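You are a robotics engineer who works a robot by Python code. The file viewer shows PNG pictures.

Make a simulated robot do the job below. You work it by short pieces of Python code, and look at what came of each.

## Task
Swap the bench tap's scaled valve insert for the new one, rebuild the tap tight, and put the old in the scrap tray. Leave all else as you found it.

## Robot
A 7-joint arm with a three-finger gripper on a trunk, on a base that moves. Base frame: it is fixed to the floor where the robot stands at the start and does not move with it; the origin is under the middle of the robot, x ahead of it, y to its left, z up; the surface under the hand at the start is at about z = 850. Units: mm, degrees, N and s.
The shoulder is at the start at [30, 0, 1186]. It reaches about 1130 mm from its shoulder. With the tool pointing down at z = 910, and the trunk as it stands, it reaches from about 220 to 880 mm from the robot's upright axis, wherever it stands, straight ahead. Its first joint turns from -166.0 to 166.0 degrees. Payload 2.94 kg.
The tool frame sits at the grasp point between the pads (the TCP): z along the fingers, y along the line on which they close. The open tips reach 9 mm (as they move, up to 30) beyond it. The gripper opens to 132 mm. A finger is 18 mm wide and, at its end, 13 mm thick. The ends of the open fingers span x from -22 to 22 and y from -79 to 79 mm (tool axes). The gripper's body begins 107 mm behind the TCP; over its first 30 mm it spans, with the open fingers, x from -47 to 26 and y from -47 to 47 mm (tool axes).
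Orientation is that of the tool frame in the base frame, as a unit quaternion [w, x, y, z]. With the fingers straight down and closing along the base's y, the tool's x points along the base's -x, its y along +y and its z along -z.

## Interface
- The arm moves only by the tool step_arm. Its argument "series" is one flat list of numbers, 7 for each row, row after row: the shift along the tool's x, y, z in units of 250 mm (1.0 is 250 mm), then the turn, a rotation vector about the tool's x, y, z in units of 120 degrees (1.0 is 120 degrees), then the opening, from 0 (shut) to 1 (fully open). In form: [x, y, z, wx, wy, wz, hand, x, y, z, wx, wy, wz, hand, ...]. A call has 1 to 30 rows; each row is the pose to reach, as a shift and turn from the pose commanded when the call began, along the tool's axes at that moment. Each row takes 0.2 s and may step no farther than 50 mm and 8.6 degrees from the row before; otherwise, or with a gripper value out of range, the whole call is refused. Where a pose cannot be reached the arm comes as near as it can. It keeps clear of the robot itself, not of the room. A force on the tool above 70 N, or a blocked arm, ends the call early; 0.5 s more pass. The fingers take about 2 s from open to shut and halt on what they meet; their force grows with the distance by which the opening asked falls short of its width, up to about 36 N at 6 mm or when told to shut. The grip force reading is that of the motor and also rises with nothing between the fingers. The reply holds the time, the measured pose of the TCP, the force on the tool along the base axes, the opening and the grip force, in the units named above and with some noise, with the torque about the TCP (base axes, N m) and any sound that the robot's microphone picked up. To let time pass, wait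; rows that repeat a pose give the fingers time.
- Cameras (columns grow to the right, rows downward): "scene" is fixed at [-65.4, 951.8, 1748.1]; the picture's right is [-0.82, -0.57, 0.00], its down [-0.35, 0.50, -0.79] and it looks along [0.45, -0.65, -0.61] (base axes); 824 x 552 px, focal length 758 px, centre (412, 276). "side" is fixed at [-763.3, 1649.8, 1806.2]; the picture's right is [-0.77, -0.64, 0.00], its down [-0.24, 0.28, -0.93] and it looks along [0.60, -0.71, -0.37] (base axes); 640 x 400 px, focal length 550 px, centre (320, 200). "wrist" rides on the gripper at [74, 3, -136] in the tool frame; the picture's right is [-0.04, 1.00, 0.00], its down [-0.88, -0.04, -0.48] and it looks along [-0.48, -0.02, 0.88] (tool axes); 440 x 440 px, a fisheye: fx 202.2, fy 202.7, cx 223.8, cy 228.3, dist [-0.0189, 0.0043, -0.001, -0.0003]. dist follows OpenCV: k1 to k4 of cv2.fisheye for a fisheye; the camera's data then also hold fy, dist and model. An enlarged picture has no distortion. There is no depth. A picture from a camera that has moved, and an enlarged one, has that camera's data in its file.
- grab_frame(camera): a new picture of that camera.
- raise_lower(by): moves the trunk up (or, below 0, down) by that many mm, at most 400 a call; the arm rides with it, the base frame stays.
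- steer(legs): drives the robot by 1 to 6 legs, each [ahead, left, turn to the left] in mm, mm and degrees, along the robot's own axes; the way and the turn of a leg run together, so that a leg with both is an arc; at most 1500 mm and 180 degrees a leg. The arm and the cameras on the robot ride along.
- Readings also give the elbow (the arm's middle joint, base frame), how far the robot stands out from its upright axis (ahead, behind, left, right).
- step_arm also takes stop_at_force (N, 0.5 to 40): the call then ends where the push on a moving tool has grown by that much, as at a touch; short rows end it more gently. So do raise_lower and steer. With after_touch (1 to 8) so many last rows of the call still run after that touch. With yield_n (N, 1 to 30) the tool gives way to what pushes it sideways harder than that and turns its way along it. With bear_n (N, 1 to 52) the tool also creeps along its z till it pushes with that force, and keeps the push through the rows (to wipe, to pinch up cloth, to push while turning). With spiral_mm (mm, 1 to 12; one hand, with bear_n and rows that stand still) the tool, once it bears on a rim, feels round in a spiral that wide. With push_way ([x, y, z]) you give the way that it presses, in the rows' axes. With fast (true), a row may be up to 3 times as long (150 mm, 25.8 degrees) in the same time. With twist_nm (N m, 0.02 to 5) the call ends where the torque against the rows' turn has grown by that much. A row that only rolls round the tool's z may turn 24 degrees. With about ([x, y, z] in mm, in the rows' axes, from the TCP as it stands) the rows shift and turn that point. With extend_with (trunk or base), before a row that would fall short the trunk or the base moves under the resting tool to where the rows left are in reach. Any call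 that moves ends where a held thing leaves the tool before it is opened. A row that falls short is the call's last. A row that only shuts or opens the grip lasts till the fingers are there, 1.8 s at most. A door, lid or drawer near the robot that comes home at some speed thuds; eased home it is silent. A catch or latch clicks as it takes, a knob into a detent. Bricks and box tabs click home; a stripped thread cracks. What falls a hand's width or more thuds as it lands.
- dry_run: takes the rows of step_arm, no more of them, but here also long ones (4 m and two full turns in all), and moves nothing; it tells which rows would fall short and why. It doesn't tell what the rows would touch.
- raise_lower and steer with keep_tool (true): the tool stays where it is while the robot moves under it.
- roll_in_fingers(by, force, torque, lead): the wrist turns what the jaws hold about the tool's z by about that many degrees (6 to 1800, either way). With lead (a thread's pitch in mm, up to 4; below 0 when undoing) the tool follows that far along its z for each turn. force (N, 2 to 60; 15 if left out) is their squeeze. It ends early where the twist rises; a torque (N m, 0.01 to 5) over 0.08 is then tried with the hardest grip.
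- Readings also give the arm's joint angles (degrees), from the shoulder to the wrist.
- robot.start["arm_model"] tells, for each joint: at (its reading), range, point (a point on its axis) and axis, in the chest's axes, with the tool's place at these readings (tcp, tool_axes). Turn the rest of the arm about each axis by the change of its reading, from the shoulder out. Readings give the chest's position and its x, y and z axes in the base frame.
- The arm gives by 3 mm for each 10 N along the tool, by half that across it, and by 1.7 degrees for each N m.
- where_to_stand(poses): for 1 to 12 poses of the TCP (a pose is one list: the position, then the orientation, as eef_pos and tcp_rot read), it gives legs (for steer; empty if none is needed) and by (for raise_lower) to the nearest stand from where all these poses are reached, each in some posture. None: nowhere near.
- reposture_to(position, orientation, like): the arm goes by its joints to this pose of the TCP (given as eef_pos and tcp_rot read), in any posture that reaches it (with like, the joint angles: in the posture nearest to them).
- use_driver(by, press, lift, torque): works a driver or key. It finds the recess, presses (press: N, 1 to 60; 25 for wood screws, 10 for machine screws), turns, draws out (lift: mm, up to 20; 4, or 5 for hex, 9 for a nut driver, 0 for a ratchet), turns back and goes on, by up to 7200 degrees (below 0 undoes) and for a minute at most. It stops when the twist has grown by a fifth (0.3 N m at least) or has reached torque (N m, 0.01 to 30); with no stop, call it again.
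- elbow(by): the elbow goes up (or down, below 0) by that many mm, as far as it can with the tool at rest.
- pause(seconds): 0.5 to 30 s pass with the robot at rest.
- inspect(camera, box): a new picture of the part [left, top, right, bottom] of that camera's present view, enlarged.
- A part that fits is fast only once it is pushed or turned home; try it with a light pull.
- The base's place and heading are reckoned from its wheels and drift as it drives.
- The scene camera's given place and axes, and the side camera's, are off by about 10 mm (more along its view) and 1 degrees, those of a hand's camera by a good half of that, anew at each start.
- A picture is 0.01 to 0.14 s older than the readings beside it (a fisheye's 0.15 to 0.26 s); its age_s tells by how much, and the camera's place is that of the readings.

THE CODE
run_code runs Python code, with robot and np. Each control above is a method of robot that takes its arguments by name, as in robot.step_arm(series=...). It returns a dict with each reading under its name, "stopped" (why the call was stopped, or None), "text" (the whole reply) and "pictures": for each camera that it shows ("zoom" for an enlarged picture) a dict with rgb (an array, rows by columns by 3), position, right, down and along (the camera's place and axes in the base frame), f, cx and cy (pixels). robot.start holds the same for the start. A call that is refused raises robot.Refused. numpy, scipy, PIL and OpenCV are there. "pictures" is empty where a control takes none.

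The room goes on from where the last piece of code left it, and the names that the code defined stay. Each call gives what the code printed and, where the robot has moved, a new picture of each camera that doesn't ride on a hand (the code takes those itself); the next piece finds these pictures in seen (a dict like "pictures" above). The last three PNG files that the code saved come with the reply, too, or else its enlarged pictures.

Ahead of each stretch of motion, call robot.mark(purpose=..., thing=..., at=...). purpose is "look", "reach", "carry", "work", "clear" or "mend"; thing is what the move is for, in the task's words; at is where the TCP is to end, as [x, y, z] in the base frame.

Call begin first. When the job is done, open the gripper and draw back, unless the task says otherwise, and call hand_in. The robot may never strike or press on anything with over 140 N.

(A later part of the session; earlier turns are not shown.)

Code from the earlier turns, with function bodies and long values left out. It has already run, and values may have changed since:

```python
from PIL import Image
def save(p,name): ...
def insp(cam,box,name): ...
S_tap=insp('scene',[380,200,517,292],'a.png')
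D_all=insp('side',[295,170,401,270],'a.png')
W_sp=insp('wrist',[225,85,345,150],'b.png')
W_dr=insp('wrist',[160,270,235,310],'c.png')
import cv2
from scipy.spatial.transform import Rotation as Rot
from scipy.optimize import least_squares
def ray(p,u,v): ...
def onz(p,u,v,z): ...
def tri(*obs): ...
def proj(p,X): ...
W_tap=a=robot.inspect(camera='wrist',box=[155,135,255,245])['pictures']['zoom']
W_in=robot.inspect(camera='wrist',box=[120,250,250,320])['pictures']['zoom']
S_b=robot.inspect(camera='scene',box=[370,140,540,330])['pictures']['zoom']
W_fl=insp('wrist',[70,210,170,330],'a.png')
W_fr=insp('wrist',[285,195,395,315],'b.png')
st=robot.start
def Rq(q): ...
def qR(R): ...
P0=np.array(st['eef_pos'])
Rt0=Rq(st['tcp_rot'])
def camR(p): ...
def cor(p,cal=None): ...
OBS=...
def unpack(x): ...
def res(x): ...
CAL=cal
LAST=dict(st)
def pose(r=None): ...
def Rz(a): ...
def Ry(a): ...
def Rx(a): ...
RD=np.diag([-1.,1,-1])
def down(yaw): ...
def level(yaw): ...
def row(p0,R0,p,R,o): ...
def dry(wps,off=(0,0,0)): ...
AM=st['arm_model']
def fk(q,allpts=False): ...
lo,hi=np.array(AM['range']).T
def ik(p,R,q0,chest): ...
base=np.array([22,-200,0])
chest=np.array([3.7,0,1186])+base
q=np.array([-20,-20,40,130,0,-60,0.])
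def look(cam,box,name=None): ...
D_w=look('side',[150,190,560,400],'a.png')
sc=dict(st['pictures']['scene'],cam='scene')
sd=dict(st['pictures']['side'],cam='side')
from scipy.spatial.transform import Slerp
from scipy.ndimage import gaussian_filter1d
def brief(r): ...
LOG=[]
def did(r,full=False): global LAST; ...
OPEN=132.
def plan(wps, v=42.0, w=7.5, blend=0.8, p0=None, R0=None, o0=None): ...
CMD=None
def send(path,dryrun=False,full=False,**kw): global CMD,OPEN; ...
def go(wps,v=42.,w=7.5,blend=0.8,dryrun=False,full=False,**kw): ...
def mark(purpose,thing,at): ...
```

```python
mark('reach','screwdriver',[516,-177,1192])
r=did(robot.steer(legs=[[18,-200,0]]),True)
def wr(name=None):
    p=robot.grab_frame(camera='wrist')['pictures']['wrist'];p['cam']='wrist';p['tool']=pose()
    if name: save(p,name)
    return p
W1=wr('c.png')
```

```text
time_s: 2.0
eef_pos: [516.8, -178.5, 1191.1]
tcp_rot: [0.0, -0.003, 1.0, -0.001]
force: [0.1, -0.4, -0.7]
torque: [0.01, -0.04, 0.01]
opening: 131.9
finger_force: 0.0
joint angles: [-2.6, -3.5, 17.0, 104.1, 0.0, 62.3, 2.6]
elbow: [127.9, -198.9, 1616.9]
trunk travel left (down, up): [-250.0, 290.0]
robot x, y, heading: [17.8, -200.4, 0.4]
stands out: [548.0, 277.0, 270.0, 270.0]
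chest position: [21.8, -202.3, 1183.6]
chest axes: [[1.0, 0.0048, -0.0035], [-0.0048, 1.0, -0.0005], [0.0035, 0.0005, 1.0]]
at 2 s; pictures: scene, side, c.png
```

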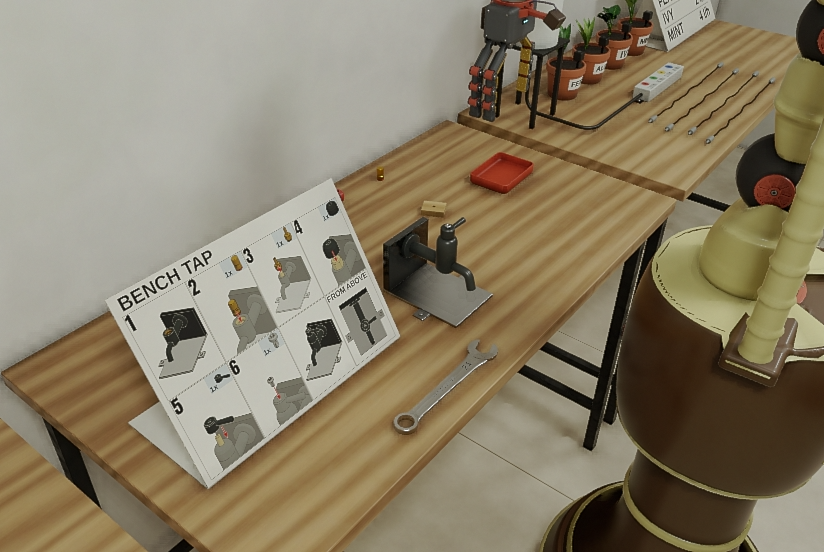

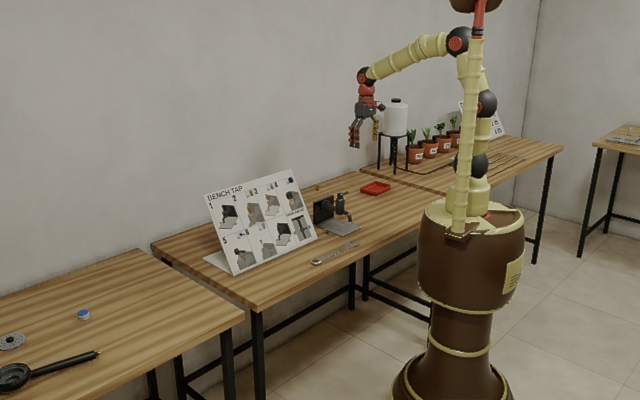

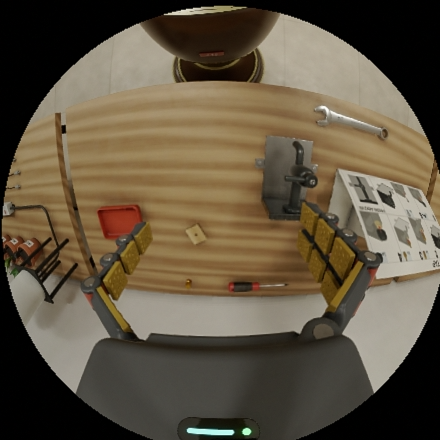

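```python
def up(p,name,k=2,pts=()):
    im=cv2.resize(p['rgb'],None,fx=k,fy=k,interpolation=cv2.INTER_CUBIC)
    for X in pts:
        u,v=(proj(cor(p),X)+.0)*k
        cv2.drawMarker(im,(int(round(u)),int(round(v))),(0,255,255),cv2.MARKER_CROSS,9,1)
    Image.fromarray(im).save(name)
W1_tap=look('wrist',[245,128,335,225]);up(W1_tap,'a.png')
W1_dr=look('wrist',[175,215,295,305]);up(W1_dr,'b.png')
W1_sp=look('wrist',[305,90,395,150]);up(W1_sp,'c.png')
W1_tray=look('wrist',[85,190,155,250])
```

```text
at 2 s; pictures: a.png, b.png, c.png
```

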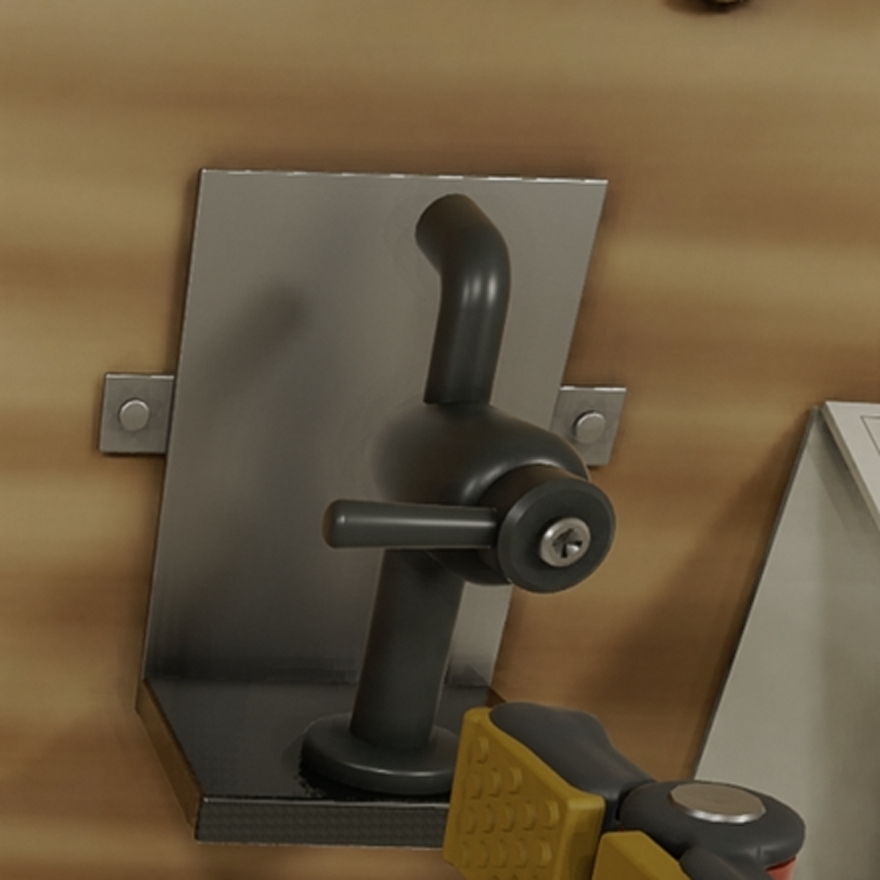

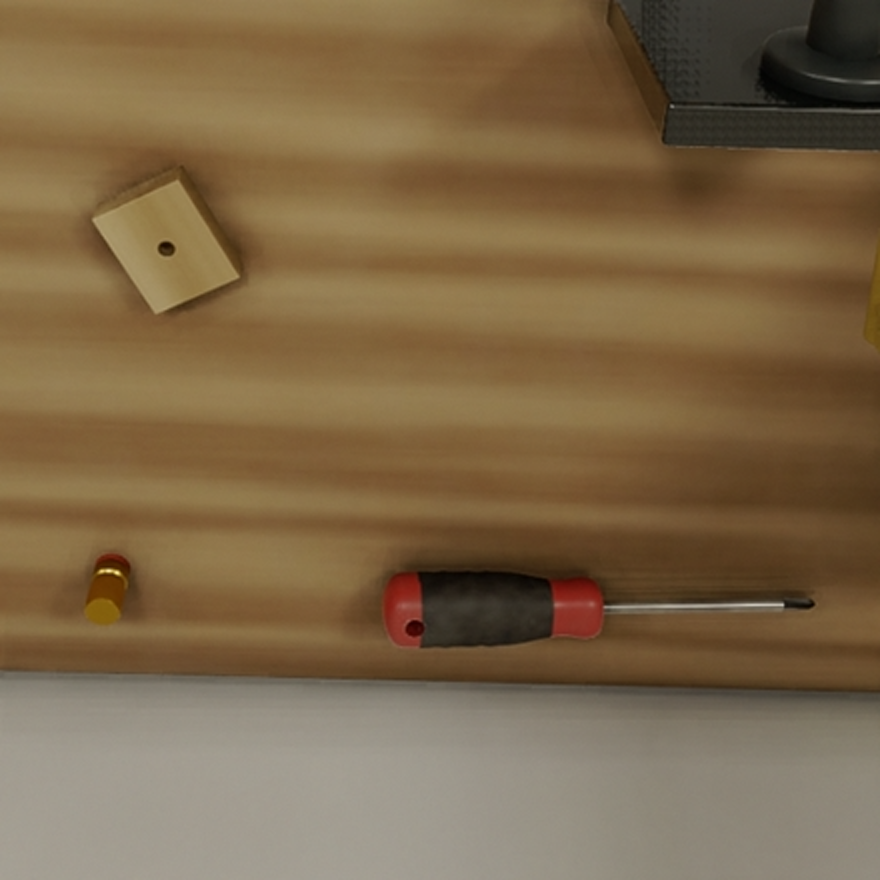

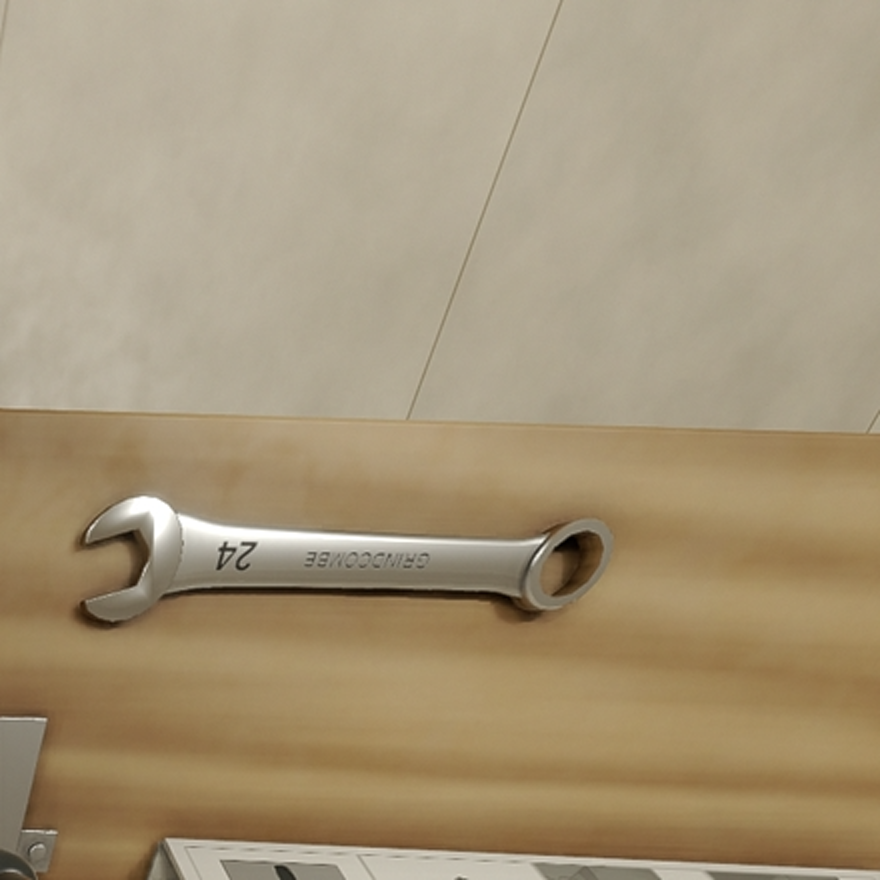

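```python
Rg=Ry(-3)@down(-90)
print(Rg)
mark('reach','screwdriver',[896,-137,960])
go([((850,-140,1060),Ry(-3)@down(-78),75),((896,-137,960),Rg,62)],dryrun=True)
go([((850,-140,1060),Ry(-3)@down(-78),75),((896,-137,960),Rg,62)])
W2=wr();up(W2,'a.png')
```

```text
[[-0.    1.    0.05]
 [ 1.    0.    0.  ]
 [-0.    0.05 -1.  ]]
16 rows
every row is in reach
16 rows
t 7.0 pos [892.3, -137.7, 961.9] q [0.017, 0.708, 0.706, 0.02] F [0.5, -0.9, -0.5] T [-0.02, 0.03, -0.01] open 62.2 grip 0.0 stop None
   joints [-3.9, 62.0, 6.4, 40.9, 0.0, 67.3, 94.3]
   err [-3.7 -0.7  1.9] [ 0.25  0.   -0.16]
at 7 s; pictures: scene, side, a.png
```

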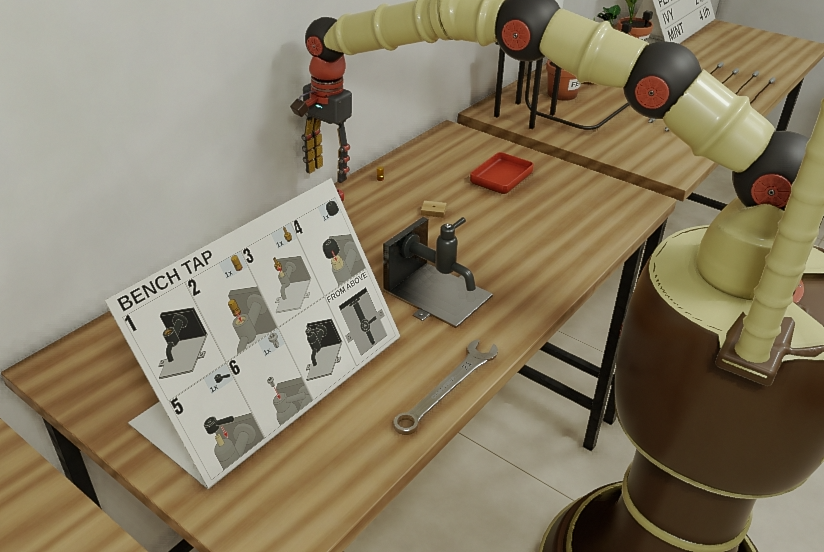

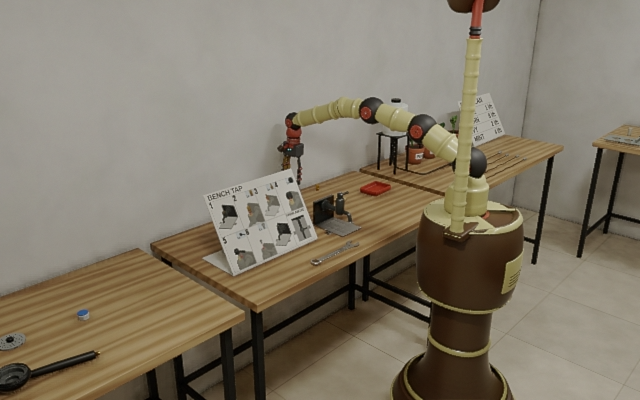

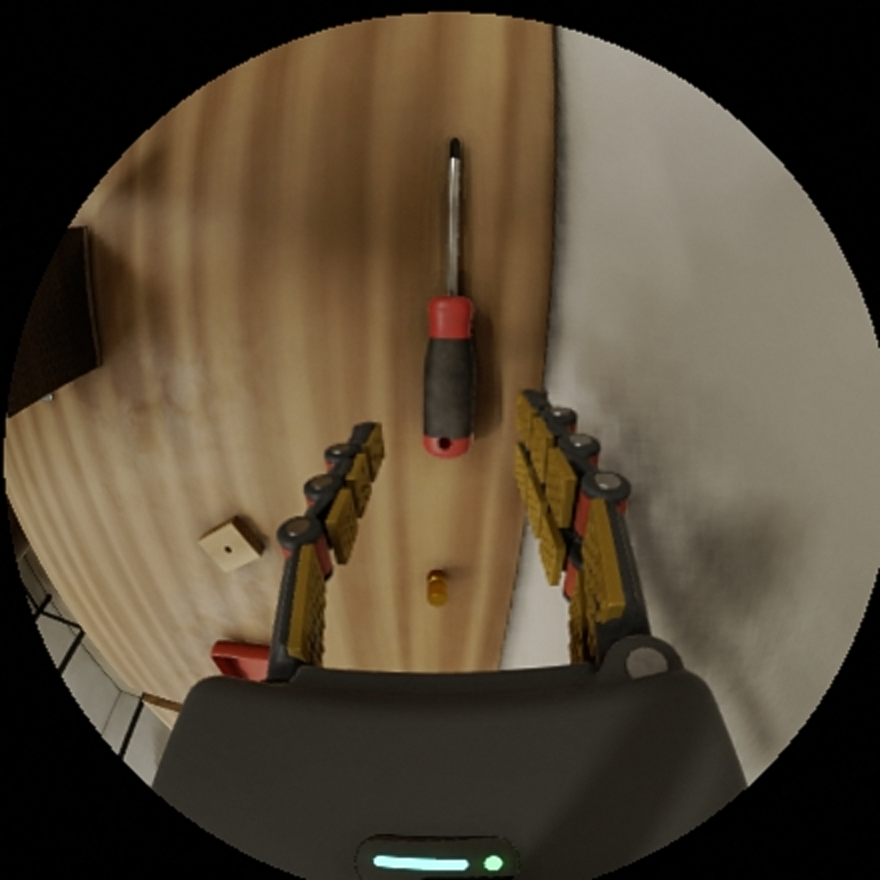

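```python
W2_h=look('wrist',[170,135,300,245]);up(W2_h,'a.png')
W2_t=look('wrist',[190,60,265,160]);up(W2_t,'b.png')
W2_b=look('wrist',[90,235,240,325]);up(W2_b,'c.png')
g=robot.grab_frame(camera='wrist');print(g.keys())
print(W2['position'],g['pictures']['wrist']['position'],W2_h['position'])
```

```text
dict_keys(['stopped', 'text', 'taken', 'pictures'])
[ 887.2  -66.4 1098.3] [ 887.2  -66.4 1098.3] [ 887.2  -66.4 1098.3]
at 7 s; pictures: a.png, b.png, c.png
```

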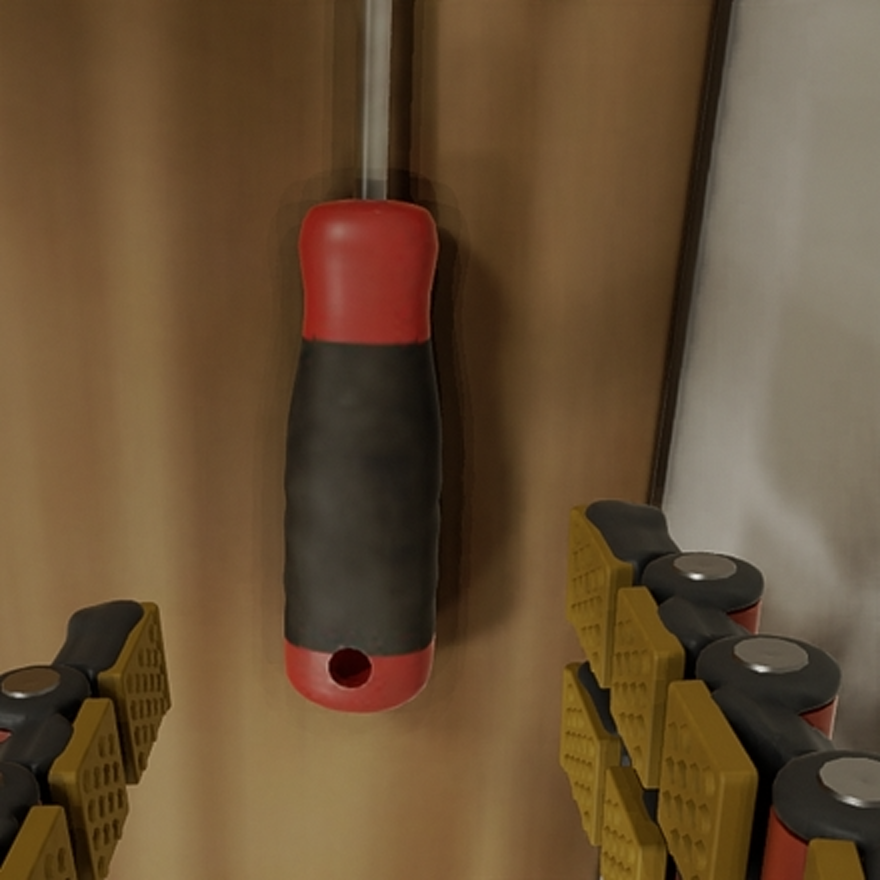

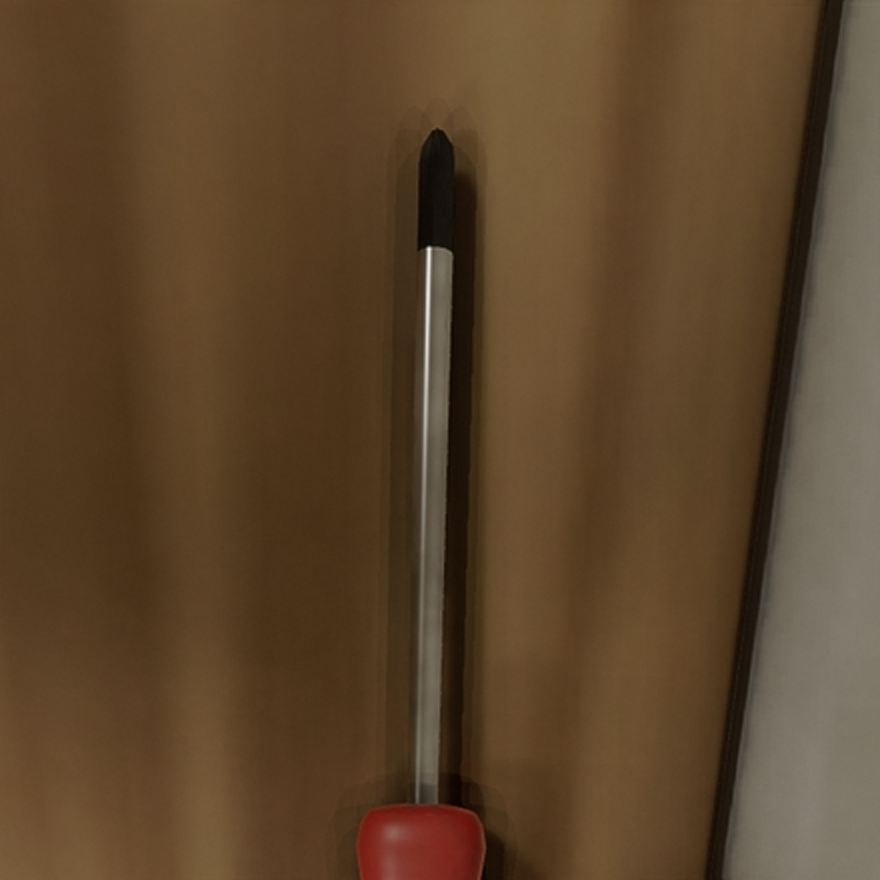

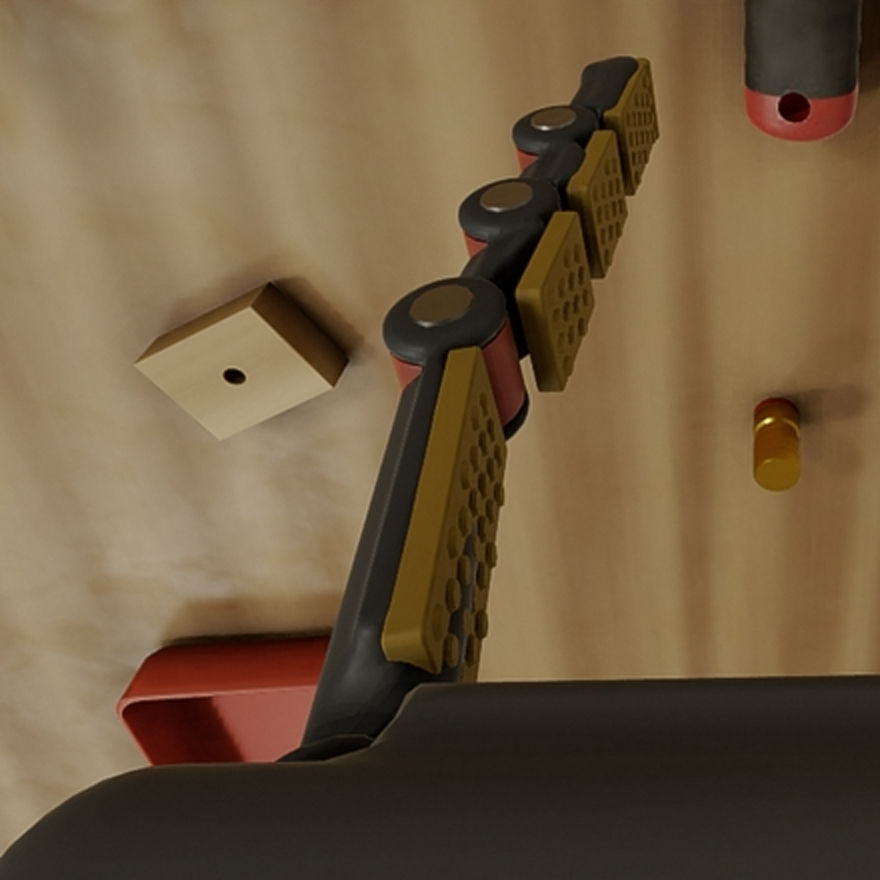

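```python
S2_h=look('scene',[270,100,407,192],'a.png')
print(LAST['text'])
```

```text
time_s: 7.0
eef_pos: [892.3, -137.7, 961.9]
tcp_rot: [0.017, 0.708, 0.706, 0.02]
force: [0.5, -0.9, -0.5]
torque: [-0.02, 0.03, -0.01]
opening: 62.2
finger_force: 0.0
joint angles: [-3.9, 62.0, 6.4, 40.9, 0.0, 67.3, 94.3]
elbow: [465.2, -168.4, 1333.7]
joints allow a turn about the tool's z of: [70.0, -260.0]
trunk travel left (down, up): [-250.0, 290.0]
robot x, y, heading: [17.8, -200.2, 0.4]
stands out: [926.0, 276.0, 270.0, 270.0]
chest position: [26.4, -200.0, 1185.2]
chest axes: [[1.0, 0.005, -0.0071], [-0.005, 1.0, -0.0013], [0.0071, 0.0013, 1.0]]
at 7 s; pictures: a.png
```

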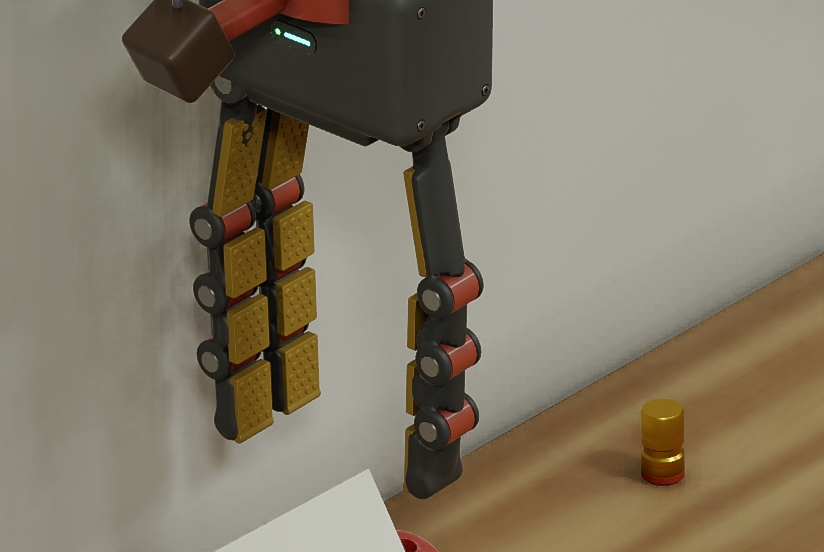

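```python
def H(p,u,v,k=2): return (p,u/k,v/k)
STN={0:(P0,Rt0),1:W1['tool'],2:W2['tool']}
for p in (W_tap,W_in,W_sp,W_dr,W_fl,W_fr): p['stn']=0
for p in (W1_tap,W1_dr,W1_sp,W1_tray): p['stn']=1
for p in (W2_h,W2_t,W2_b): p['stn']=2
def add(n,*o): OBS.setdefault(n,[]).extend(o)
add('screw',H(W1_tap,567,543));add('pc1',H(W1_tap,607,180));add('pc2',H(W1_tap,202,169));add('bolt1',H(W1_tap,590,425))
add('bolt2',H(W1_tap,134,414),(W_tap,129,176))
add('wt2',H(W1_tap,196,840),H(W1_dr,663,144));add('wt4',H(W1_tap,202,799),H(W1_dr,668,105))
add('ins',H(W1_dr,103,611),H(W2_b,778,473),(S2_h,662,408))
add('ring',H(W1_sp,569,565));add('j1',H(W1_sp,85,544));add('j2',H(W1_sp,85,607))
add('bh',H(W1_dr,166,248),H(W2_b,234,376),(S_tap,324,38))
add('b1',H(W1_dr,156,314),H(W2_b,221,440),(S_tap,267,4))
add('b2',H(W1_dr,93,219),H(W2_b,135,363),(S_tap,400,17))
add('b3',H(W1_dr,179,179),H(W2_b,251,304),(S_tap,385,75))
add('b4',H(W1_dr,241,276),H(W2_b,333,386),(S_tap,248,62))
add('dtip',(W_dr,416,213),H(W1_dr,815,603),H(W2_t,438,128))
add('dhole',(W_dr,91,236),H(W1_dr,414,628),H(W2_h,350,668),H(W2_b,794,107))
add('t2p1',H(W2_b,441,304),(S2_h,431,300));add('t2p2',H(W2_b,506,195),(S2_h,431,366));add('t2p3',H(W2_b,553,118),H(W2_h,31,682),(S2_h,429,431))
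add('f2p1',H(W2_h,859,780),(S2_h,202,229));add('f2p2',H(W2_h,771,654),(S2_h,205,295));add('f2p3',H(W2_h,704,566),(S2_h,208,361))
add('t2t',H(W2_h,157,604),H(W2_b,647,59),(S2_h,406,490));add('f2t',H(W2_h,572,509),(S2_h,240,443))
def stcor(p,sc):
    if 'stn' not in p: return p
    d=sc[p['stn']];c=STN[p['stn']][0];R=Rot.from_rotvec(np.radians(d[3:])).as_matrix()
    q=dict(p);q['position']=c+d[:3]+R@(np.array(p['position'])-c)
    for k in('right','down','along'): q[k]=R@np.array(p[k])
    return q
def totool(k,sc,X):
    d=sc[k];c,R0=STN[k];R=Rot.from_rotvec(np.radians(d[3:])).as_matrix()@R0
    return R.T@(X-c-d[:3])
EXTRA=[]
def ba(verbose=True):
    global CAL,PT,SC
    names=list(OBS);sk=list(STN);ns=len(sk)
    def unpack(x):
        cal={'scene':x[:6],'side':x[6:12],'wrist':x[12:18]};sc={k:x[18+6*i:24+6*i] for i,k in enumerate(sk)};o=18+6*ns
        return cal,sc,{n:x[o+3*i:o+3+3*i] for i,n in enumerate(names)}
    def res(x):
        cal,sc,P=unpack(x);r=[];cache={}
        for n in names:
            for p,u,v in OBS[n]:
                if id(p) not in cache: cache[id(p)]=cor(stcor(p,sc),cal)
                r+=list((proj(cache[id(p)],P[n])-[u,v])/1.0)
        r+=list(cal['scene']/[8,8,15,.8,.8,.8])+list(cal['side']/[8,8,15,.8,.8,.8])+list(cal['wrist']/[4,4,6,.5,.5,.5])
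        for k in sk: r+=list(sc[k]/([4,4,.3,.06,.06,.4] if k==0 else [.3,.3,.3,.06,.06,.06]))
        T={n:totool(0,sc,P[n]) for n in ['tp1','tp2','tp3','fp1','fp2','fp3','tt1','tt2']}
        T.update({n:totool(2,sc,P[n]) for n in ['t2p1','t2p2','t2p3','f2p1','f2p2','f2p3']})
        for i in '123':
            for a,b in(('tp','fp'),('t2p','f2p')):
                r+=[(T[a+i][1]+T[b+i][1])/.7,(T[a+i][2]-T[b+i][2])/.5,(T[b+i][0]-T[a+i][0]-13)/.7,(T[a+i][0]-T['tp2'][0])/.3]
        r+=[(T['tt1'][0]-9)/.7,(T['tt2'][0]+9)/.7,(T['tt1'][2]-9)/1.5,(T['tt2'][2]-9)/1.5]
        for a,b in [('pc1','pc2'),('wt1','wt2'),('wt3','wt4'),('wt1','wt3'),('bolt1','bolt2'),('b1','b3'),('b2','b4'),('b1','b2')]: r.append((P[a][2]-P[b][2])/.3)
        for f in EXTRA: r+=list(f(cal,sc,P))
        return np.array(r)
    x0=np.r_[CAL['scene'],CAL['side'],CAL['wrist'],np.zeros(6*ns),np.concatenate([tri(*[(cor(p),u,v) for p,u,v in OBS[n]])[0] for n in names])]
    s=least_squares(res,x0,loss='soft_l1',x_scale='jac',max_nfev=40);CAL,SC,PT=unpack(s.x)
    print(CAL,'cost',s.cost);print(SC)
    sd=np.sqrt(np.diag(np.linalg.inv(s.jac.T@s.jac)));print('sd wrist',sd[12:18])
    if verbose:
        for i,n in enumerate(names):
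            e=[round(float(np.linalg.norm(proj(cor(stcor(p,SC)),PT[n])-[u,v])),1) for p,u,v in OBS[n]]
            print(n,PT[n],sd[18+6*ns+3*i:21+6*ns+3*i],e,totool(2,SC,PT[n]) if n[:2] in('t2','f2') else totool(0,SC,PT[n]) if n[:2] in('tp','fp','tt') else '')
ba()
```

```text
{'scene': array([ 0.1 ,  0.29, 23.75,  0.64,  0.47, -0.59]), 'side': array([-0.1 , -3.23,  0.27,  0.31,  0.15,  0.03]), 'wrist': array([  1.06,  -2.62, -11.66,   0.24,  -0.2 ,  -0.3 ])} cost 400.68250840507454
{0: array([ 0.4 , -2.89,  0.1 , -0.01, -0.09, -0.07]), 1: array([ 0.06,  0.06, -0.03,  0.01,  0.01, -0.02]), 2: array([ 0.1 ,  1.93,  0.02,  0.16, -0.05,  0.03])}
sd wrist [0.47 1.06 1.61 0.12 0.16 0.15]
screw [ 521.24  -22.25 1011.2 ] [1.01 1.02 1.42] [1.8, 1.2, 1.1, 0.2] 
pc1 [455.42  41.3  855.96] [1.27 1.44 1.73] [0.0, 0.3, 1.4, 0.5] 
pc2 [448.53 -77.03 855.83] [1.16 1.27 1.75] [0.4, 2.1, 0.5, 1.1] 
bolt1 [525.36  49.57 857.54] [1.18 1.49 1.71] [0.8, 1.0, 1.5, 0.5] 
wt1 [622.94  31.26 960.22] [1.   1.31 1.45] [0.8, 0.7] 
wt2 [616.65 -87.62 960.19] [0.79 1.01 1.45] [0.2, 0.4, 0.3, 0.2] 
wt3 [610.88  31.1  960.14] [1.   1.28 1.45] [0.4, 0.2] 
wt4 [604.06 -86.67 960.05] [0.8  1.01 1.45] [0.5, 0.2, 0.3, 0.6] 
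ins [ 881.58 -305.98  882.95] [1.   1.64 1.79] [1.5, 0.2, 0.7, 0.6, 0.2, 1.0, 1.1] 
ring [396.38 282.27 862.82] [1.83 2.24 1.73] [0.5, 0.2, 1.1, 0.9] 
j1 [377.88  44.34 857.08] [1.47 1.51 1.73] [0.6, 0.1, 0.3] 
j2 [403.33  49.53 856.95] [1.44 1.52 1.74] [0.7, 0.7, 1.6] 
tp1 [ 487.5   -61.04 1264.64] [1.32 1.02 1.41] [1.0, 1.9] [ 10.84 -81.31 -71.86]
tp2 [ 487.77  -60.09 1238.51] [1.26 0.92 1.36] [2.1, 0.3] [ 10.55 -80.31 -45.73]
tp3 [ 487.4   -59.16 1212.53] [1.26 0.91 1.34] [2.4, 0.6] [ 10.92 -79.32 -19.76]
fp1 [ 473.23  101.36 1265.21] [1.44 1.32 1.38] [0.2, 0.6] [ 25.3   81.07 -72.77]
fp2 [ 473.1   100.62 1238.68] [1.41 1.28 1.35] [0.4, 0.5] [ 25.41  80.39 -46.24]
fp3 [ 473.29   99.86 1212.53] [1.39 1.27 1.33] [0.6, 0.5] [ 25.21  79.68 -20.09]
tt1 [ 488.25  -47.65 1184.05] [1.17 0.94 1.24] [0.4, 0.3] [ 10.07 -67.75   8.7 ]
tt2 [ 506.83  -47.17 1182.88] [1.09 0.96 1.27] [1.3, 1.4] [ -8.51 -67.24   9.86]
bolt2 [517.04 -94.43 857.56] [1.05 1.19 1.74] [0.4, 0.5] 
bh [ 702.58 -260.78  866.36] [0.9  1.42 1.66] [1.1, 2.3, 1.2] 
b1 [ 733.42 -269.17  865.37] [1.05 1.38 1.78] [0.8, 64.6, 0.4] 
b2 [ 688.22 -289.03  865.36] [1.08 1.42 1.79] [0.8, 56.1, 2.0] 
b3 [ 672.28 -253.66  865.08] [1.02 1.27 1.78] [0.1, 63.0, 0.7] 
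b4 [ 720.67 -237.62  863.1 ] [4.53 6.81 5.65] [6.1, 49.6, 5.2] 
dtip [907.65  22.99 859.67] [0.78 2.28 1.95] [1.9, 2.0, 0.7] 
dhole [ 892.71 -165.18  885.86] [0.58 1.63 1.84] [0.5, 0.3, 0.3, 0.1] 
t2p1 [ 845.08 -126.04 1015.52] [0.62 1.97 1.53] [0.8, 3.7] [ 10.01 -44.42 -55.97]
t2p2 [ 846.82 -126.06  989.87] [0.62 1.92 1.55] [1.2, 4.4] [  9.81 -44.05 -30.26]
t2p3 [ 848.97 -126.48  963.87] [0.5  1.84 1.56] [0.4, 0.8, 3.2] [  9.21 -43.29  -4.19]
f2p1 [ 933.36 -113.12 1020.54] [0.76 2.01 1.61] [0.6, 1.4] [ 23.15  43.97 -56.19]
f2p2 [ 934.75 -113.26  994.94] [0.67 1.96 1.63] [0.4, 0.9] [ 22.83  44.   -30.55]
f2p3 [ 935.64 -113.51  968.86] [0.62 1.93 1.62] [0.5, 1.7] [22.4  43.49 -4.47]
t2t [ 862.26 -128.86  934.57] [0.49 1.81 1.58] [0.8, 0.5, 1.9] [  6.65 -31.57  25.76]
f2t [ 925.4  -115.43  938.92] [0.62 1.93 1.67] [0.7, 1.2] [20.24 31.68 24.87]
at 7 s; pictures: none, as the robot has not moved
```

```python
for n,uv in dict(b1=(333,386),b2=(221,440),b3=(135,363),b4=(251,304)).items(): OBS[n][1]=H(W2_b,*uv)
ba()
def C(p): return cor(stcor(p,SC))
for v in (240,340,420,480,560,640):
    pass
for (a,b) in [((300,243),(438,243)),((304,340),(431,340)),((288,440),(441,440)),((285,520),(440,520)),((285,640),(436,640))]:
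    A=onz(C(W2_h),a[0]/2,a[1]/2,868);B=onz(C(W2_h),b[0]/2,b[1]/2,868);print((A+B)/2,np.linalg.norm(A-B))
print('butt',onz(C(W2_h),358/2,712/2,868),'neck',onz(C(W2_h),374/2,200/2,866))
```

```text
{'scene': array([-15.63,   5.37,  23.55,   0.88,   1.13,  -0.73]), 'side': array([-8.96, -1.  , -5.65,  0.38,  0.38,  0.07]), 'wrist': array([  2.01,  -0.81, -12.15,   0.46,  -0.56,  -0.12])} cost 49.82115023329648
{0: array([ 1.69, -2.83,  0.09, -0.  , -0.03, -0.  ]), 1: array([ 0.04, -0.03, -0.01,  0.01,  0.02,  0.  ]), 2: array([-0.06,  0.03, -0.07,  0.01, -0.03,  0.01])}
sd wrist [0.34 0.79 1.4  0.08 0.09 0.14]
screw [ 522.2   -23.16 1011.48] [0.9  0.78 1.33] [1.3, 1.8, 1.3, 0.3] 
pc1 [455.96  40.19 856.19] [1.06 1.16 1.54] [0.0, 0.1, 1.1, 0.4] 
pc2 [448.49 -78.37 856.09] [0.93 1.04 1.55] [0.3, 1.0, 0.6, 0.6] 
bolt1 [526.02  48.11 857.42] [1.05 1.11 1.55] [0.7, 0.8, 1.2, 0.5] 
wt1 [623.73  30.16 960.38] [0.95 0.88 1.32] [0.3, 0.2] 
wt2 [617.04 -89.39 960.47] [0.7  0.64 1.32] [0.6, 0.5, 0.2, 0.3] 
wt3 [611.7   30.02 960.31] [0.97 0.92 1.32] [0.9, 0.8] 
wt4 [604.47 -88.41 960.36] [0.7  0.65 1.32] [1.0, 0.3, 0.0, 0.6] 
ins [ 879.36 -308.97  884.58] [0.73 0.93 1.57] [0.8, 0.7, 2.0, 0.6, 0.6, 0.9, 0.5] 
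ring [398.27 282.4  861.8 ] [1.54 1.79 1.59] [0.9, 0.3, 0.6, 1.2] 
j1 [378.35  43.62 857.4 ] [1.18 1.31 1.57] [0.7, 0.1, 0.4] 
j2 [403.84  48.7  857.17] [1.19 1.3  1.58] [0.7, 0.7, 1.8] 
tp1 [ 490.99  -62.5  1264.52] [1.04 0.89 1.35] [0.9, 2.5] [  8.82 -82.81 -71.76]
tp2 [ 491.07  -61.37 1238.3 ] [0.99 0.81 1.32] [2.8, 0.6] [  8.69 -81.62 -45.54]
tp3 [ 490.51  -60.35 1212.29] [1.01 0.81 1.31] [3.6, 0.6] [  9.21 -80.56 -19.53]
fp1 [ 476.91  102.84 1264.86] [1.24 1.12 1.32] [0.5, 1.0] [ 22.9   82.53 -72.41]
fp2 [ 476.55  101.82 1238.22] [1.22 1.08 1.3 ] [0.4, 0.4] [ 23.21  81.56 -45.77]
fp3 [ 476.53  100.85 1212.03] [1.21 1.06 1.29] [0.2, 0.3] [ 23.19  80.65 -19.57]
tt1 [ 490.57  -48.15 1184.26] [0.91 0.84 1.21] [0.6, 0.4] [  9.1  -68.3    8.47]
tt2 [ 508.94  -47.58 1183.2 ] [0.9  0.83 1.21] [1.6, 0.6] [ -9.26 -67.73   9.51]
bolt2 [517.1  -96.   857.45] [0.91 0.97 1.58] [0.7, 0.8] 
bh [ 700.79 -263.32  868.28] [0.65 0.78 1.47] [0.7, 0.6, 0.6] 
b1 [ 731.2  -271.31  867.79] [0.63 0.68 1.42] [0.8, 0.4, 0.2] 
b2 [ 686.52 -292.15  867.82] [0.67 0.75 1.42] [0.8, 0.4, 0.8] 
b3 [ 670.04 -255.78  867.67] [0.66 0.69 1.43] [0.3, 0.5, 0.6] 
b4 [ 715.01 -234.64  867.66] [0.61 0.71 1.44] [0.4, 0.8, 1.6] 
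dtip [907.92  20.81 858.92] [0.73 1.04 1.71] [0.4, 0.7, 0.1] 
dhole [ 891.9  -168.19  885.87] [0.5  0.77 1.61] [0.7, 0.7, 0.2, 0.1] 
t2p1 [ 844.55 -129.44 1015.45] [0.43 0.75 1.38] [0.7, 0.6] [  8.35 -44.81 -56.03]
t2p2 [ 846.28 -129.4   989.75] [0.5  0.78 1.4 ] [0.9, 2.0] [  8.28 -44.45 -30.27]
t2p3 [ 848.43 -129.51  963.91] [0.43 0.75 1.41] [0.2, 0.6, 2.2] [  8.06 -43.66  -4.36]
f2p1 [ 933.9  -116.77 1020.25] [0.55 0.84 1.44] [0.5, 1.7] [ 21.26  44.63 -56.05]
f2p2 [ 935.1  -116.76  994.61] [0.52 0.82 1.45] [0.4, 0.7] [ 21.16  44.47 -30.39]
f2p3 [ 935.74 -116.8   968.69] [0.51 0.81 1.45] [0.5, 1.0] [21.   43.74 -4.47]
t2t [ 861.74 -131.64  934.93] [0.46 0.8  1.48] [0.9, 0.5, 2.4] [  5.83 -31.9   25.28]
f2t [ 925.22 -118.73  938.72] [0.54 0.84 1.51] [0.3, 0.4] [18.92 31.66 24.9 ]
[900.09 -88.82 868.  ] 25.91473851195276
[ 899.05 -106.51  868.  ] 24.71322243420763
[ 897.62 -126.13  868.  ] 30.925130823555403
[ 896.47 -142.96  868.  ] 32.33184318692164
[ 894.81 -170.34  868.  ] 33.08868644006633
butt [ 893.39 -188.12  868.  ] neck [901.4  -81.58 866.  ]
at 7 s; pictures: none, as the robot has not moved
```

```python
def go(wps,v=42.,w=7.5,blend=0.8,dryrun=False,full=False,keep=False,then=(),**kw):
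    global CMD
    if not keep: CMD=None
    p0,R0=CMD if CMD is not None else pose()
    path=plan(wps,v,w,blend,p0,R0)
    for o in then: path.append((path[-1][0],path[-1][1],o))
    print(len(path),'rows')
    return send(path,dryrun,full,**kw)
def grip(o,n=1,**kw):
    global OPEN
    r=did(robot.step_arm(series=[0,0,0,0,0,0,o/132]*n,**kw));OPEN=o;return r
Rdrv=Ry(-3)@down(-94)@Ry(-3.0)
print(Rdrv)
Pdrv=np.array([896.1,-148,868.5])-16*Rdrv[:,2];print(Pdrv)
mark('reach','screwdriver',Pdrv)
go([(Pdrv-35*Rdrv[:,2],Rdrv,52),(Pdrv,Rdrv,46,20)])
W3=look('wrist',[150,100,300,290]);up(W3,'a.png')
```

```text
[[ 0.07  1.    0.05]
 [ 1.   -0.07 -0.05]
 [-0.05  0.05 -1.  ]]
[ 895.32 -147.16  884.46]
6 rows
t 9.2 pos [895.7, -147.9, 884.3] q [0.037, 0.731, 0.681, -0.005] F [0.6, -0.3, 0.0] T [0.02, 0.01, -0.02] open 45.7 grip 0.0 stop None
   joints [-4.5, 68.7, 7.0, 37.4, -4.1, 64.2, 100.6]
   err [ 0.38 -0.74 -0.16] [-0.5   0.32  0.  ]
at 9 s; pictures: scene, side, a.png
```

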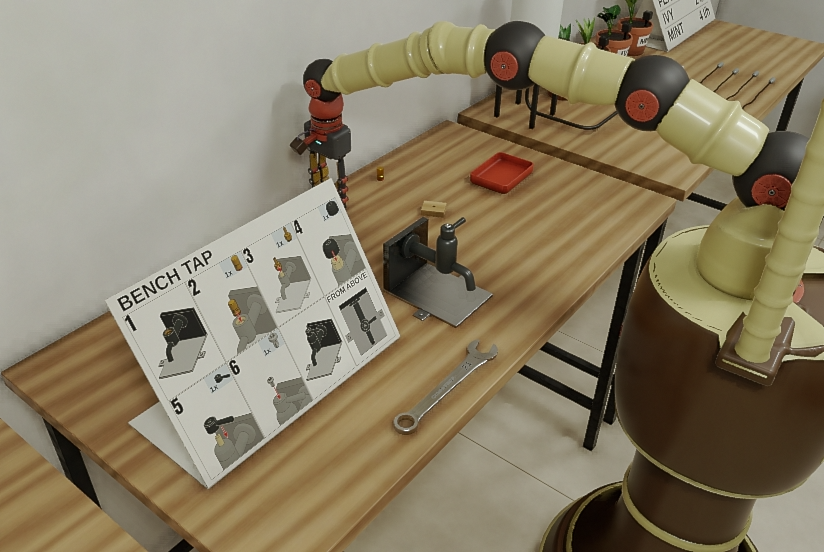

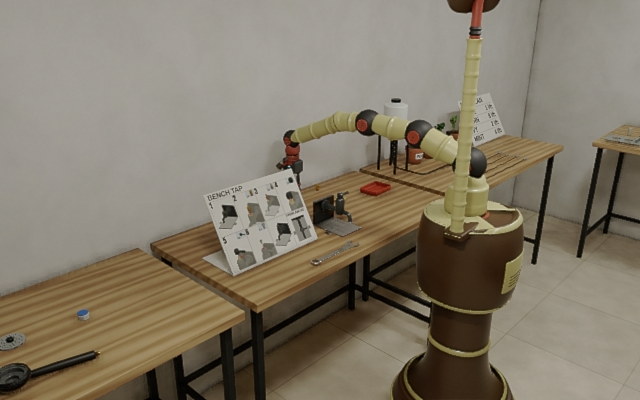

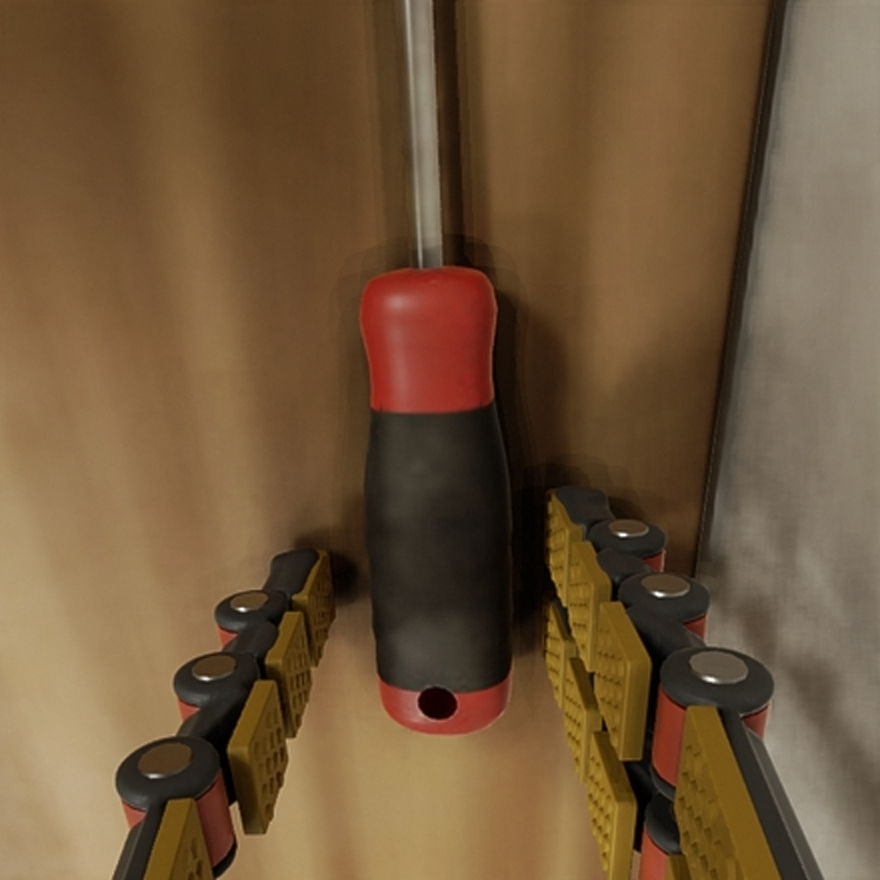

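```python
W3_t=look('wrist',[185,10,265,110]);up(W3_t,'a.png')
W3_b=look('wrist',[40,220,250,330]);up(W3_b,'b.png')
r=grip(0)
GR_drv=pose()
W4=look('wrist',[150,100,300,290]);up(W4,'c.png')
```

```text
t 10.1 pos [895.3, -147.4, 883.4] q [0.038, 0.732, 0.68, -0.004] F [0.4, -0.9, 1.6] T [0.01, -0.02, -0.05] open 32.7 grip 35.5 stop None
   joints [-4.5, 68.4, 7.2, 37.8, -4.1, 63.9, 100.7]
at 10 s; pictures: scene, side, a.png, b.png, c.png
```

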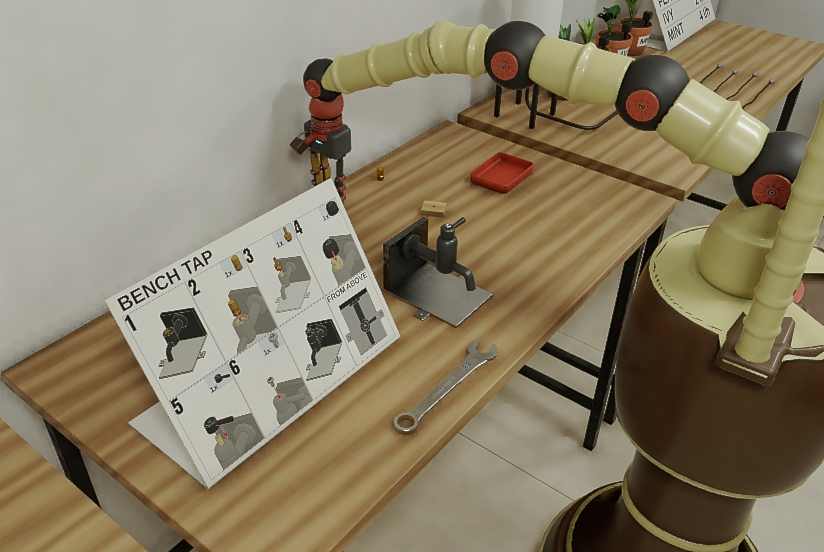

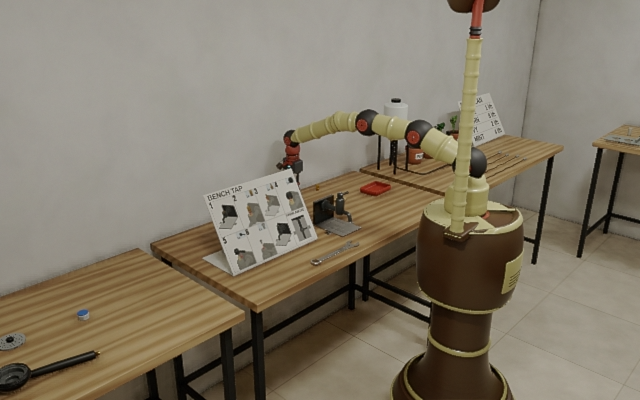

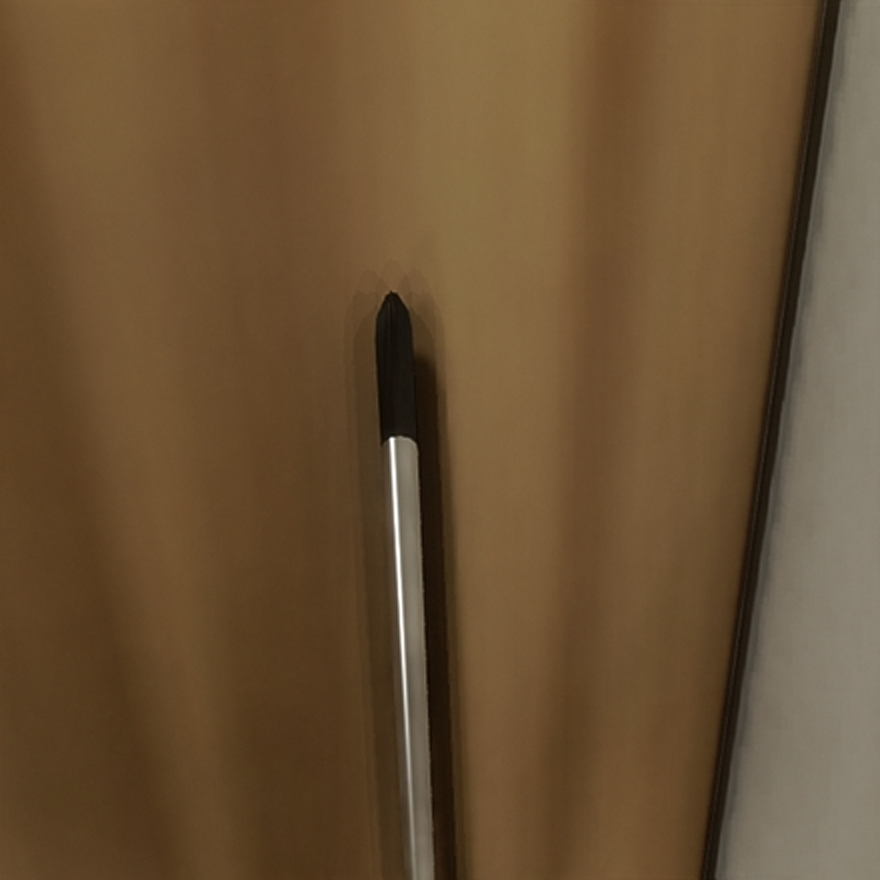

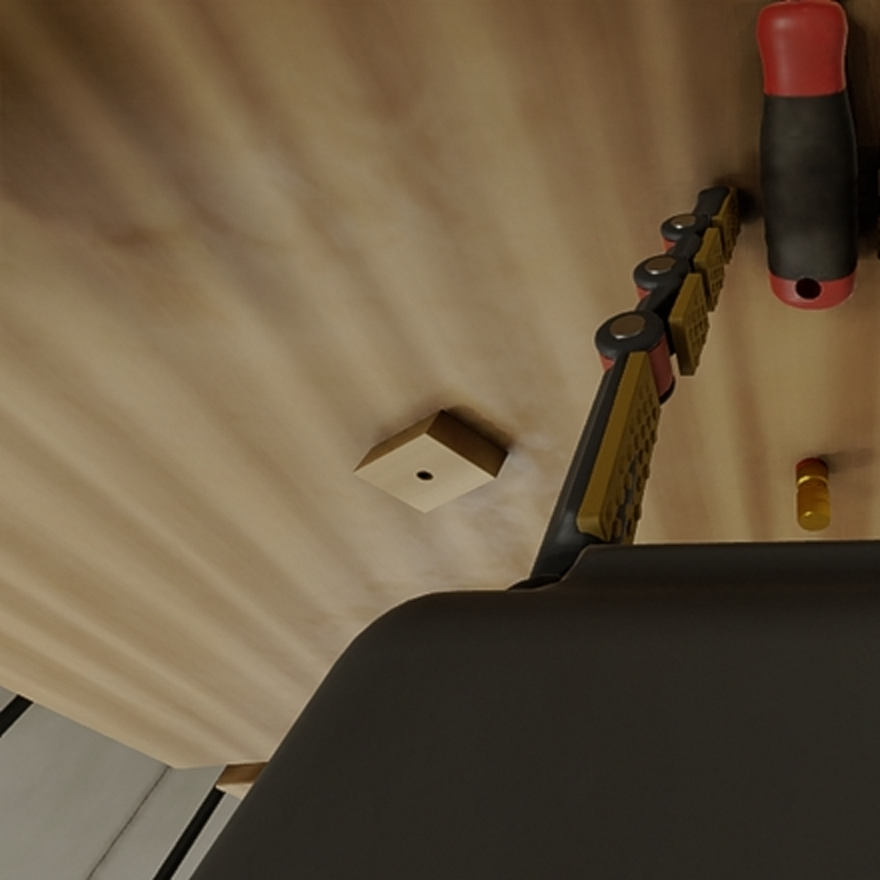

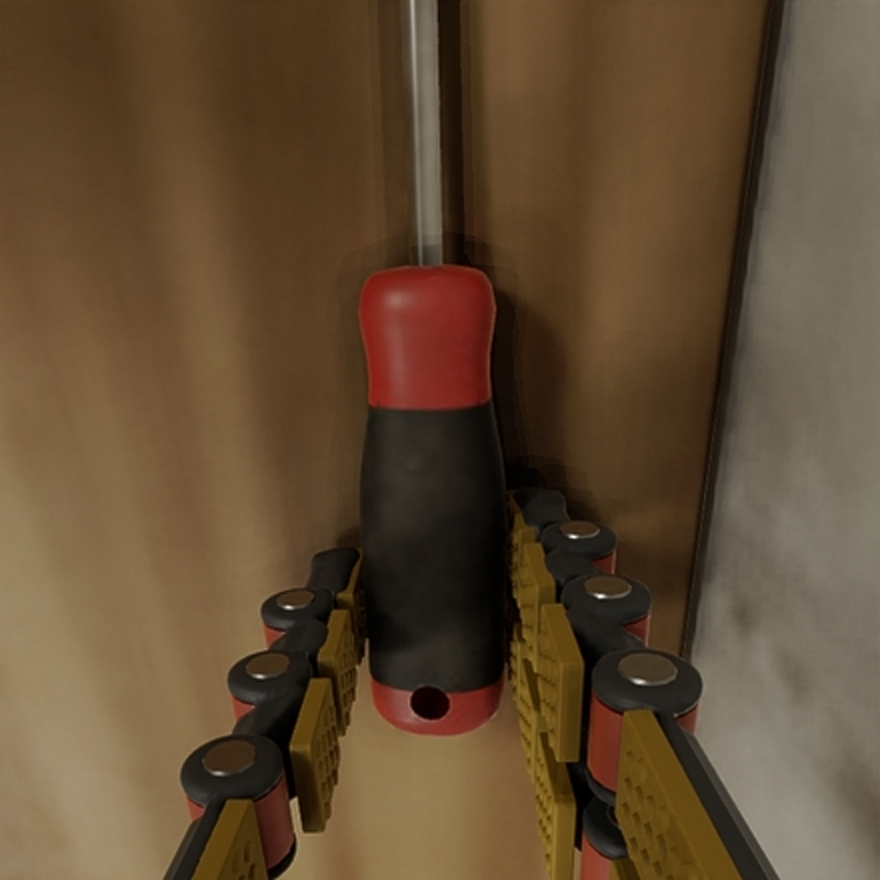

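```python
W4_t=look('wrist',[200,25,250,75])
def crop(p,u,v,h,k,gam=1.0):
    im=p['rgb'].astype(np.float32)/255
    M=np.array([[k,0,-(u-h)*k],[0,k,-(v-h)*k]],float)
    im=cv2.warpAffine(im,M,(int(2*h*k),int(2*h*k)),flags=cv2.INTER_CUBIC)
    return (np.clip(im,0,1)**gam*255).astype(np.uint8)
def ortho(p,c,half,k,z=None,gam=1.0):
    # top view of the plane z=c[2]; picture right = -y, picture up = +x
    n=int(2*half*k);g=(np.arange(n)+.5)/k-half;Y,X=np.meshgrid(-g,-g)
    Pw=np.stack([c[0]+X,c[1]+Y,np.full_like(X,c[2])],-1)-p['position']
    d=Pw@p['along'];u=p['cx']+p['f']*(Pw@p['right'])/d;v=p['cy']+p['f']*(Pw@p['down'])/d
    im=cv2.remap(p['rgb'],(u-.5).astype(np.float32),(v-.5).astype(np.float32),cv2.INTER_CUBIC)
    return ((im/255.)**gam*255).astype(np.uint8)
Image.fromarray(np.hstack([crop(W4_t,220,200,110,2,0.5),crop(W3_t,197,175,55,4,0.5)])).save('a.png')
c=PT['screw']
Image.fromarray(np.hstack([ortho(C(p),c,9,22) for p in (W_tap,W1_tap,S_tap)])).save('b.png')
```

```text
at 10 s; pictures: a.png, b.png
```

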